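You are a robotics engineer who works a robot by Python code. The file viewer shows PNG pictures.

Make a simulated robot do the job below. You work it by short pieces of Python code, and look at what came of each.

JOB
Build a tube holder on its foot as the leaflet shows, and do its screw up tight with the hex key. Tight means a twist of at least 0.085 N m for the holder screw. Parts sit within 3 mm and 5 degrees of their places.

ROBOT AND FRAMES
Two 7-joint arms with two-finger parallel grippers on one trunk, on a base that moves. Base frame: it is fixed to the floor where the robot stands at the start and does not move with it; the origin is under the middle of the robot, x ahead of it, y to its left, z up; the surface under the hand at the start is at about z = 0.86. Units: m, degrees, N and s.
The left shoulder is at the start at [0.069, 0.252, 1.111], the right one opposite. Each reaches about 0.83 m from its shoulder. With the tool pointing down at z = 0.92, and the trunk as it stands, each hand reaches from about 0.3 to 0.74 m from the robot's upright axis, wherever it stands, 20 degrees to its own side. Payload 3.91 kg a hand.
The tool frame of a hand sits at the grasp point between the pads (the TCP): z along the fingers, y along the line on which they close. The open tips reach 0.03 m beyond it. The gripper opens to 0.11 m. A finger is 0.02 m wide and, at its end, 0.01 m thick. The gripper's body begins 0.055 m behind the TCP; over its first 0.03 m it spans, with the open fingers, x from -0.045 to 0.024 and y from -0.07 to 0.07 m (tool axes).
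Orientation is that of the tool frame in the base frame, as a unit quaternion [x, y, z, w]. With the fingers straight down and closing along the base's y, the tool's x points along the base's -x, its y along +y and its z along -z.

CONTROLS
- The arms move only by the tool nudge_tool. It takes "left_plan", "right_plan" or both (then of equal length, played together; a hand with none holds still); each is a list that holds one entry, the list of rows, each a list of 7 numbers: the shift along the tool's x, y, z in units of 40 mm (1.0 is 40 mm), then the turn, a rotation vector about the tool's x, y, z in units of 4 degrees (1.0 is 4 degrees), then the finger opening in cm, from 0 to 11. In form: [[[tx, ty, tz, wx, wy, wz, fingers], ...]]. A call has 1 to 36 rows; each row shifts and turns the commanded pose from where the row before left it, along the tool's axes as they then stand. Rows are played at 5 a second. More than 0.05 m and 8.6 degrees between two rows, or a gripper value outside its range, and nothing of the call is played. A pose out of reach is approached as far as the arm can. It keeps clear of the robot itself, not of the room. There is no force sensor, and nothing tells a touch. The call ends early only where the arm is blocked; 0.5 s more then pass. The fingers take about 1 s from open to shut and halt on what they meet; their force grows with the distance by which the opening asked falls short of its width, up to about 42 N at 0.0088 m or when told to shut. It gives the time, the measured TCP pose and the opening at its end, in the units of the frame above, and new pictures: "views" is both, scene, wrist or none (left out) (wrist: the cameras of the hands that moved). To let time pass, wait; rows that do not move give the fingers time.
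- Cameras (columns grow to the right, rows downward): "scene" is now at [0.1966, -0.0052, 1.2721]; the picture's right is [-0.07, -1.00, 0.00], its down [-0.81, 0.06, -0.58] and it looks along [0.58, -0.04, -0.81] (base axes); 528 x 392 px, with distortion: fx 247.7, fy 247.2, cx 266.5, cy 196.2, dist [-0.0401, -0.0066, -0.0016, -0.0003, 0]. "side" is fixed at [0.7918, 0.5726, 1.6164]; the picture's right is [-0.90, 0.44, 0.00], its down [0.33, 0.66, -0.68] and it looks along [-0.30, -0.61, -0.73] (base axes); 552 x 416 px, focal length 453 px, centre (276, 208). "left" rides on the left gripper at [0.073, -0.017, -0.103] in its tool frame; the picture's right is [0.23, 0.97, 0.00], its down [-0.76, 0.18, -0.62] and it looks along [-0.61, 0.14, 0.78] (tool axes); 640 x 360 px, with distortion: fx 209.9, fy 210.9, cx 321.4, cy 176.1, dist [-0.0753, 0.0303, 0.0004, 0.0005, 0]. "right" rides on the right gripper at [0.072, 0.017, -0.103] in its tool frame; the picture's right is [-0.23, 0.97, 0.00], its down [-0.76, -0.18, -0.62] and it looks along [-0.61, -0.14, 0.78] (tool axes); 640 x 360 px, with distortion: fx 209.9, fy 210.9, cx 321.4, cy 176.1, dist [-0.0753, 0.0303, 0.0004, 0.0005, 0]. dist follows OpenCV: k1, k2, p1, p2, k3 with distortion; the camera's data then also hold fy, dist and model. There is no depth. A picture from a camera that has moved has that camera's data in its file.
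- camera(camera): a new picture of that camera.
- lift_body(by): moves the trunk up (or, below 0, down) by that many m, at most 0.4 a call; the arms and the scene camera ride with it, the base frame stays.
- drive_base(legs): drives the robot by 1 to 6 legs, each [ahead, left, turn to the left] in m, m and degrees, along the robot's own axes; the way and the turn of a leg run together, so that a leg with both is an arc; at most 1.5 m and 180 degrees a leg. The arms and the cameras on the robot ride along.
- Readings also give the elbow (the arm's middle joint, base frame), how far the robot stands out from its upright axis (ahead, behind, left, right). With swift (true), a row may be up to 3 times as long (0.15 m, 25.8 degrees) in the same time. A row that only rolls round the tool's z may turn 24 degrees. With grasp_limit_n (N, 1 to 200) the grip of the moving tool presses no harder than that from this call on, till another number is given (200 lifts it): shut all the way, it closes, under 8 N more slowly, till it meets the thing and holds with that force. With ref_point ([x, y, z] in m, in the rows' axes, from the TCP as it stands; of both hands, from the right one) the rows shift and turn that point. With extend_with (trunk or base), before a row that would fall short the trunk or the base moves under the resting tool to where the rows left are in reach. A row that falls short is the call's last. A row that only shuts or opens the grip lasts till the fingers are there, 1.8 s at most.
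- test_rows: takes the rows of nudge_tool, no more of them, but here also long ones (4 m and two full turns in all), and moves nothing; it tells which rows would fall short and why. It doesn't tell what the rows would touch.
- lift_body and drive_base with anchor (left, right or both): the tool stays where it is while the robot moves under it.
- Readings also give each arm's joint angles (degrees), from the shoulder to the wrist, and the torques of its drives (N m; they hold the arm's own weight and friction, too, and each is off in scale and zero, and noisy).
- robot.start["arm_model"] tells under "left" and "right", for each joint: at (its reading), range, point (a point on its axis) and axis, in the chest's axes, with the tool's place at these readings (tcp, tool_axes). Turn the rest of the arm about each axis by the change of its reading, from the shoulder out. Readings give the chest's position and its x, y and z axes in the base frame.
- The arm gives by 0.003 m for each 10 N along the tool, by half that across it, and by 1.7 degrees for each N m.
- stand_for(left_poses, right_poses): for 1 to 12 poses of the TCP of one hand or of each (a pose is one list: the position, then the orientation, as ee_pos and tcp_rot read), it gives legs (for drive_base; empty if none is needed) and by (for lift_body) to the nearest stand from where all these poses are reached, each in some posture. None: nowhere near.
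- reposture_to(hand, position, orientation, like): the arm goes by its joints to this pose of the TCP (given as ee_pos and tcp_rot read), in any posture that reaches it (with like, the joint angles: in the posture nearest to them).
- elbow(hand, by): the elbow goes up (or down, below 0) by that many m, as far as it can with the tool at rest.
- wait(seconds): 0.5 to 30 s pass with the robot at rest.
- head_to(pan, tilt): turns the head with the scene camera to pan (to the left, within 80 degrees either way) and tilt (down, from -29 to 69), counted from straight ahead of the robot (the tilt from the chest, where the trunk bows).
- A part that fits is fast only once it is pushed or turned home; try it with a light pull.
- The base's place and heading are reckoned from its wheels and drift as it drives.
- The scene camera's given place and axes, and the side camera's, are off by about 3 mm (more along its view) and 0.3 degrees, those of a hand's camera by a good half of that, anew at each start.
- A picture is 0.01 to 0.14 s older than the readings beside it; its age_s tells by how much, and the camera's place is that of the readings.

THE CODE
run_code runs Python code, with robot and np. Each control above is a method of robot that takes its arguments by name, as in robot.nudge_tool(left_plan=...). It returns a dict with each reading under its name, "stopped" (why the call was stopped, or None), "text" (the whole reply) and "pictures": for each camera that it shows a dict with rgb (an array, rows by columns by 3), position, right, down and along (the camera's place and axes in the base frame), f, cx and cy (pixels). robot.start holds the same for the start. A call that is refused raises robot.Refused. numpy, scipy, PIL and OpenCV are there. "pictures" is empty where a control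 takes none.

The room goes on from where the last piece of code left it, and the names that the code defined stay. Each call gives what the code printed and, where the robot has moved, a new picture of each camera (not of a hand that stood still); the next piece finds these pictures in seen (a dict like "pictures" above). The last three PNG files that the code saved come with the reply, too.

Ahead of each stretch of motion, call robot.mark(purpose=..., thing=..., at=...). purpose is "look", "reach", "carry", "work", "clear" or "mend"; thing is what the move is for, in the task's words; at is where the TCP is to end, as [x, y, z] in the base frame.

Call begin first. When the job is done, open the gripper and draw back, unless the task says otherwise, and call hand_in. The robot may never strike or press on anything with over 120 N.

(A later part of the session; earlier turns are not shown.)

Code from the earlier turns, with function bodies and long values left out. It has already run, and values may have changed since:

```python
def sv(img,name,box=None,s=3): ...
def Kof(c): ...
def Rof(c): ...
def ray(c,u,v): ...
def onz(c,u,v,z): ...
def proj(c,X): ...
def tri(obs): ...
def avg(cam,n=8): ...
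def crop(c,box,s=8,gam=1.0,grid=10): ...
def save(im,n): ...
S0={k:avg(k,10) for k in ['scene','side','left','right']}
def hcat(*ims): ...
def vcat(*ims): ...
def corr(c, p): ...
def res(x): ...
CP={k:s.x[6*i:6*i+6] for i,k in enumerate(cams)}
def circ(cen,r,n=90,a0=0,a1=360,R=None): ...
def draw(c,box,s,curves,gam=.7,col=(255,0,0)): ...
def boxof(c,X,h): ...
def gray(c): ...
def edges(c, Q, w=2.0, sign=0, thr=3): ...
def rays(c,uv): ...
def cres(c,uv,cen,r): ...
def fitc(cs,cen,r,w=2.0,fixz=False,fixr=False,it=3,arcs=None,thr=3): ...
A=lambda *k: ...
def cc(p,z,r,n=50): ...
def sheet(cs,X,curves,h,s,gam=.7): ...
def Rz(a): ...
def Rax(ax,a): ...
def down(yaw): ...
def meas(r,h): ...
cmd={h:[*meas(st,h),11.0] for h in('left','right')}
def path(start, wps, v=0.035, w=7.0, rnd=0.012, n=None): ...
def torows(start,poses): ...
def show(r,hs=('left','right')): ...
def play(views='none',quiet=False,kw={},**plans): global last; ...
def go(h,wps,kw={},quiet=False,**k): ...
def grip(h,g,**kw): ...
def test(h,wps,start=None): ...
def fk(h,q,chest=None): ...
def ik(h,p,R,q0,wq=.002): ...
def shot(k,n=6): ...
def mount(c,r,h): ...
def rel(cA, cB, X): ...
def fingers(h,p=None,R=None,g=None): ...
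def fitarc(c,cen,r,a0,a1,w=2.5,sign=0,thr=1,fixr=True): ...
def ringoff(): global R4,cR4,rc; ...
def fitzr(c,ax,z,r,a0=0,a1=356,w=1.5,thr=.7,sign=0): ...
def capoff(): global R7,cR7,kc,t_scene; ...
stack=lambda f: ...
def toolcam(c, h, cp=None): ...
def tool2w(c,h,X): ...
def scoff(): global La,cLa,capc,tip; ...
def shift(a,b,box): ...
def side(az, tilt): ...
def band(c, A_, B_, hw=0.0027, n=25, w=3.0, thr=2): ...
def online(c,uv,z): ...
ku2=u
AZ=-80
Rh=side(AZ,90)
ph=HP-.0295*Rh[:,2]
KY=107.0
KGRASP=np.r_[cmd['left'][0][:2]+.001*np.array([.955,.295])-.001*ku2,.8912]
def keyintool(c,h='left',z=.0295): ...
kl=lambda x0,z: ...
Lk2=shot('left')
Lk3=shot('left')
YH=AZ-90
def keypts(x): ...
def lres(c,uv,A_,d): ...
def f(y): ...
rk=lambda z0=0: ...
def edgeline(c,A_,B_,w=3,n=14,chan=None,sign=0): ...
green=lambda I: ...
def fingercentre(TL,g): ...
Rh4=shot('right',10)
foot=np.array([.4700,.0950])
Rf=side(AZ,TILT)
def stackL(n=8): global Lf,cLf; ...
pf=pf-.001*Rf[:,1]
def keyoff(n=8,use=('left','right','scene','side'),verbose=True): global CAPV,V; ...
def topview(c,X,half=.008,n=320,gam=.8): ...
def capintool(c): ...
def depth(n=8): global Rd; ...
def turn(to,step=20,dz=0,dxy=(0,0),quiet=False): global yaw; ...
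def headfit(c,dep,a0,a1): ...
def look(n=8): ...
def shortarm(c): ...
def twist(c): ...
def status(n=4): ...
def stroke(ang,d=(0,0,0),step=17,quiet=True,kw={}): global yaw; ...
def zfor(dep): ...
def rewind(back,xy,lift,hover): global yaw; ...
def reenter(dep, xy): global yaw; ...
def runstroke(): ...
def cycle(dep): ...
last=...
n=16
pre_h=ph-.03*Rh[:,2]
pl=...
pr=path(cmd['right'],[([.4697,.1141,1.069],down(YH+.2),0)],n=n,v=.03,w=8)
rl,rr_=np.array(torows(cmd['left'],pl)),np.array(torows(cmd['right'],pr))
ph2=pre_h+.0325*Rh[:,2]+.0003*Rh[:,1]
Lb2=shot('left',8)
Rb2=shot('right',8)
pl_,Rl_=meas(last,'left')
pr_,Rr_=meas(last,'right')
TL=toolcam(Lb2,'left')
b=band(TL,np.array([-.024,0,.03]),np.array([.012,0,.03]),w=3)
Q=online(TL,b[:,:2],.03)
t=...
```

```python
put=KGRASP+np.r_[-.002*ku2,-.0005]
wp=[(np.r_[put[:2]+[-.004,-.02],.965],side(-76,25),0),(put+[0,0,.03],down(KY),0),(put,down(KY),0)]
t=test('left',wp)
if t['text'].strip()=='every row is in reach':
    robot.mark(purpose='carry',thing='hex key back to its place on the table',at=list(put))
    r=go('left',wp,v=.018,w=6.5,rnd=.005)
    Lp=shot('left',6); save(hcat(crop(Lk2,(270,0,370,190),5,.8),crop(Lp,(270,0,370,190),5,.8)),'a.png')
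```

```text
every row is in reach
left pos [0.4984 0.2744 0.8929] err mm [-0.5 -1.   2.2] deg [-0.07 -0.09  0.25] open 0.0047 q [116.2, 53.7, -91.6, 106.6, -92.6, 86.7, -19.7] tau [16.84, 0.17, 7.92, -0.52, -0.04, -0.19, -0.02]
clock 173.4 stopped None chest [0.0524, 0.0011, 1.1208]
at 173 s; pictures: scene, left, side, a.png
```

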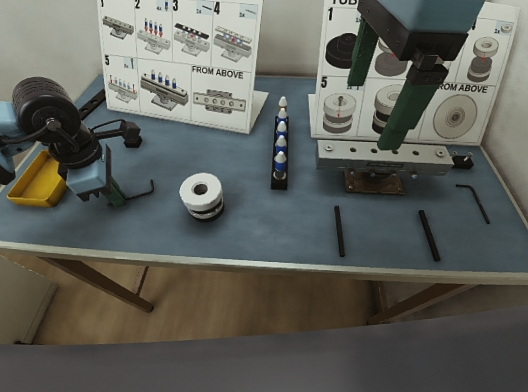

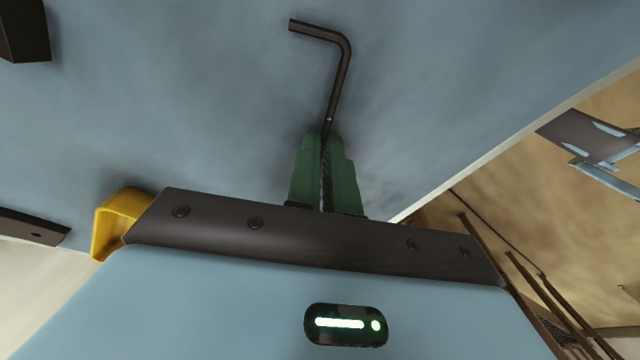

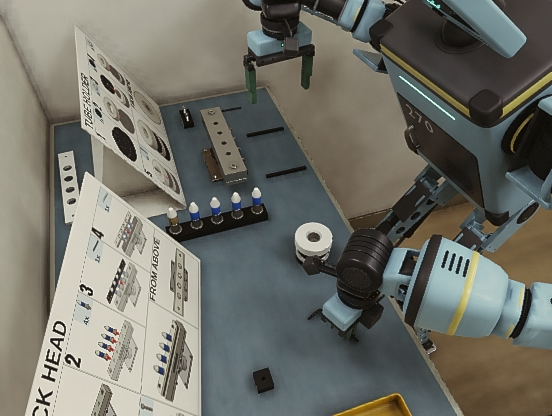

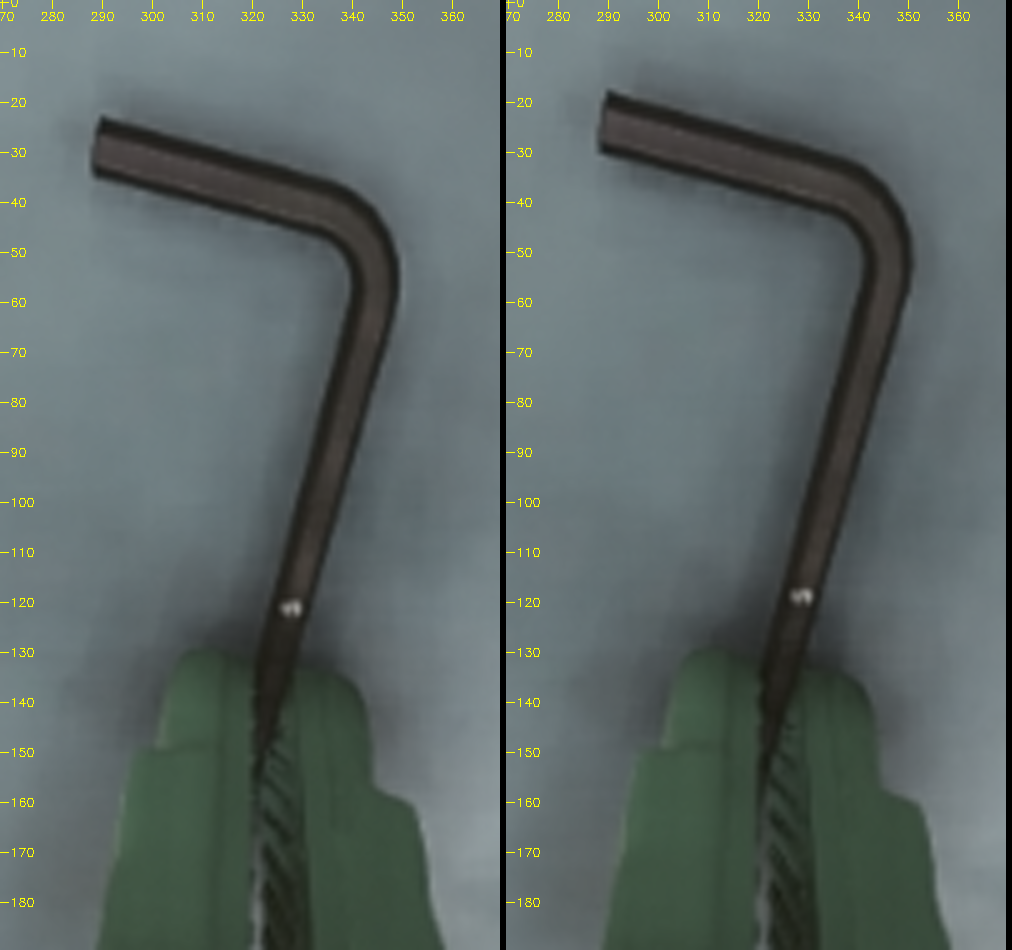

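```python
robot.mark(purpose='clear',thing='hex key',at=[.46,.29,1.06])
r=grip('left',2.4)
r=go('left',[(put+[0,0,.04],down(KY),4.),([.46,.29,1.06],down(KY),11.)],v=.035)
E={k:corr(shot(k,10),CP[k]) for k in('scene','side')}
print(fitc([E['scene'],E['side']],np.r_[foot,.9237],.037,w=2.5))
f=np.array([.4703,.0946])
save(sheet([E['scene'],E['side']],[*f,.895],stack(f),30,12,.7),'a.png')
save(vcat(crop(S0['scene'],(0,70,528,290),2.5,.8,0),crop(E['scene'],(0,70,528,290),2.5,.8,0)),'b.png')
```

```text
left pos [0.4984 0.2745 0.8929] err mm [-0.5 -0.9  2.2] deg [-0.07 -0.09  0.25] open 0.0238 q [116.2, 53.7, -91.6, 106.6, -92.6, 86.7, -19.7] tau [17.06, -0.97, 8.46, -0.74, 0.06, -0.07, -0.08]
clock 173.9 stopped None chest [0.0524, 0.0011, 1.1208]
left pos [0.4598 0.2913 1.0609] err mm [-0.2  1.3  0.9] deg [-0.14 -0.18  0.25] open 0.1102 q [130.2, 57.6, -81.8, 110.4, -77.4, 104.5, -17.9] tau [15.36, -2.48, 7.71, -2.34, -0.03, -0.03, -0.07]
clock 175.8 stopped None chest [0.0493, -0.0003, 1.1284]
(array([471.15686659,  94.47257749, 923.23726627,  37.05272512]), 0.20990707661831115, [89, 86])
at 176 s; pictures: scene, left, side, a.png, b.png
```

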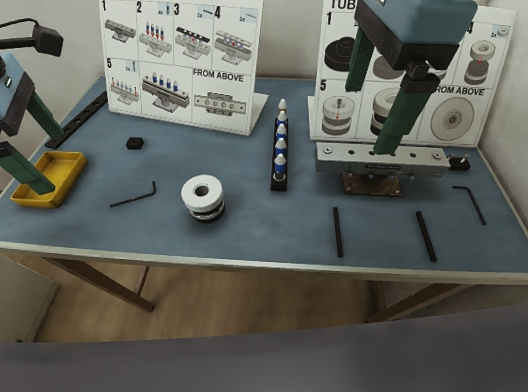

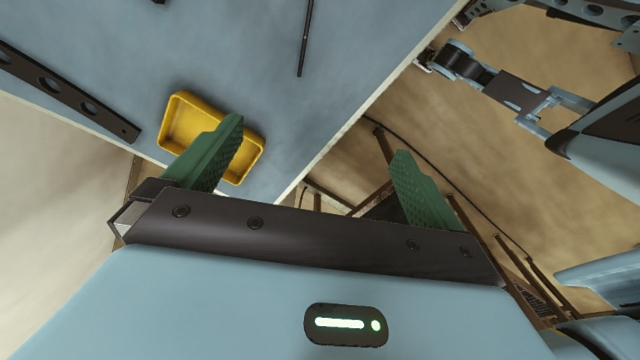

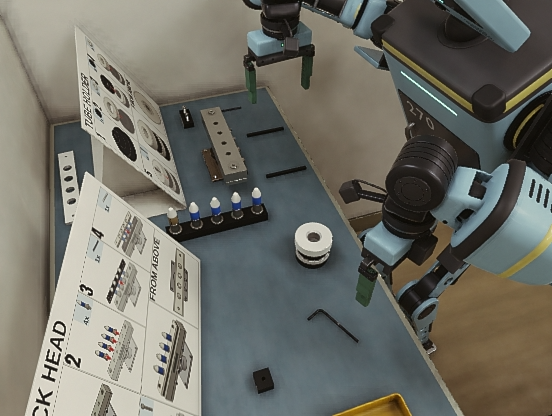

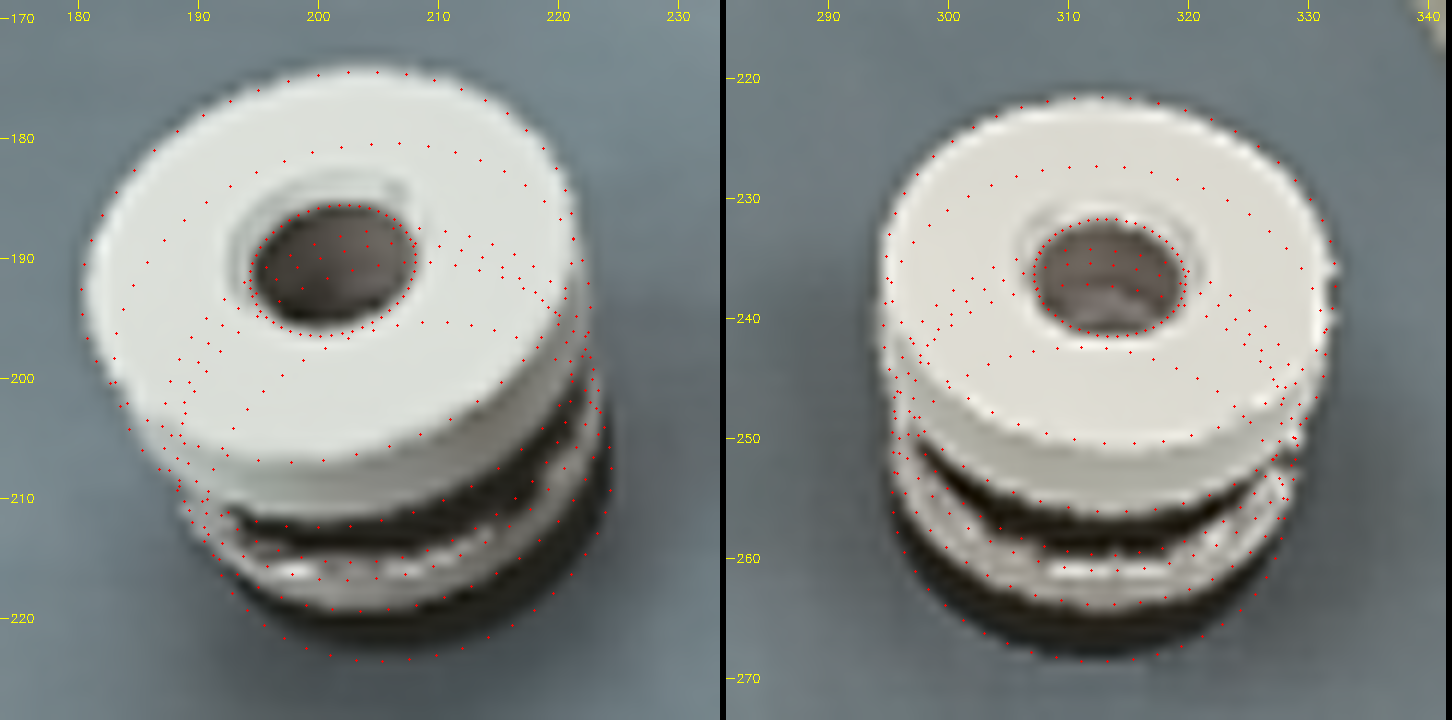

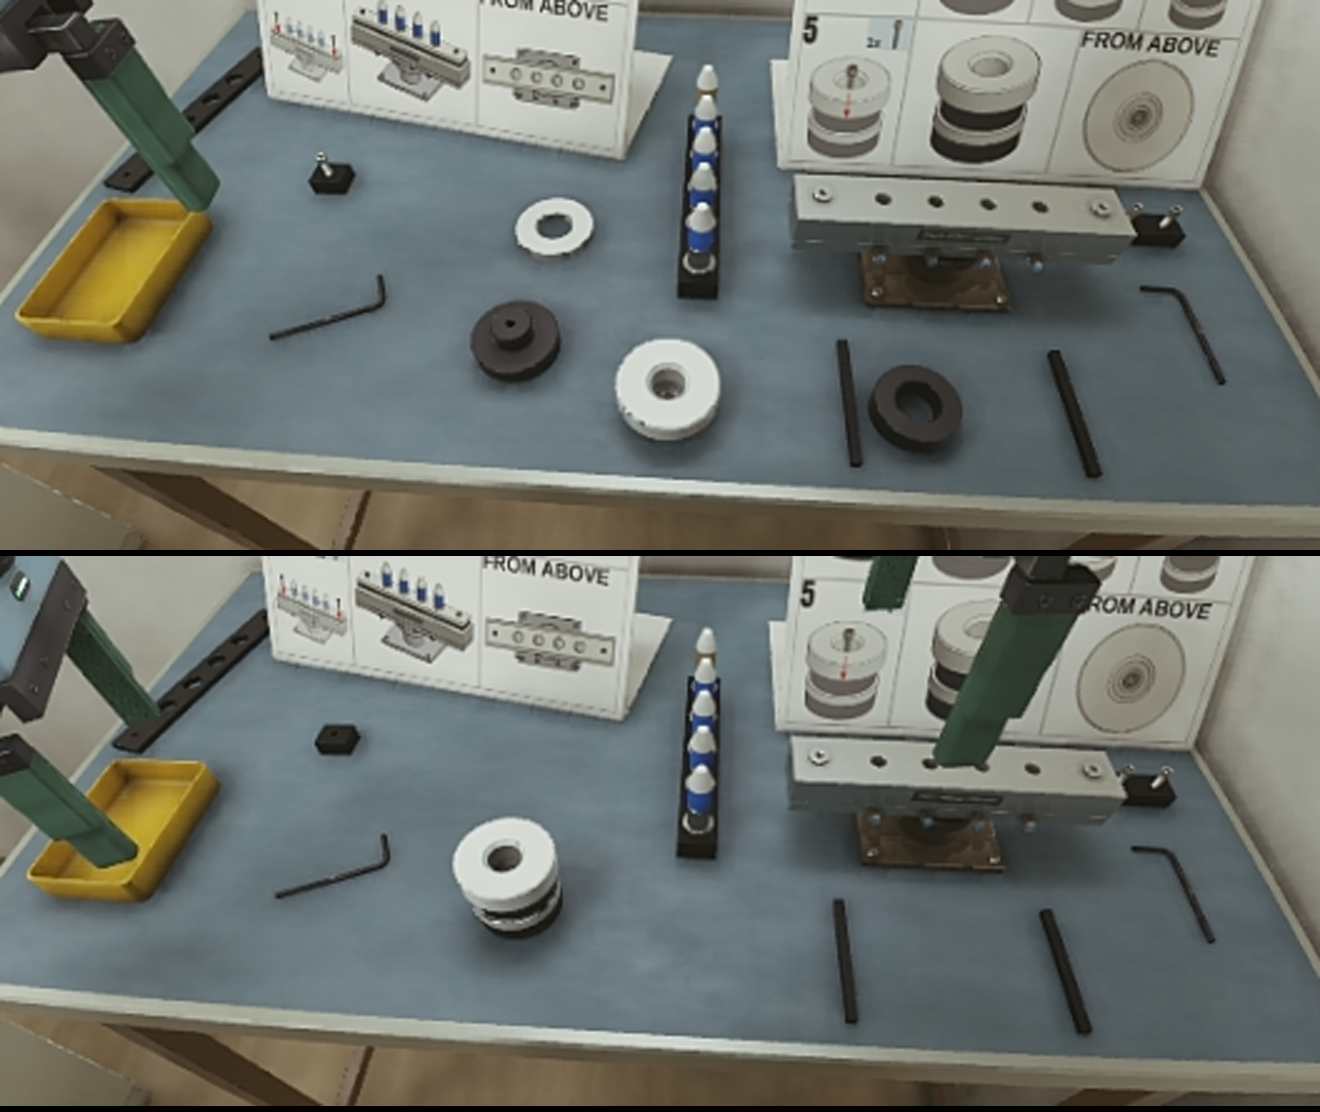

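Request:
hand_in()

```text
Handed in.
```

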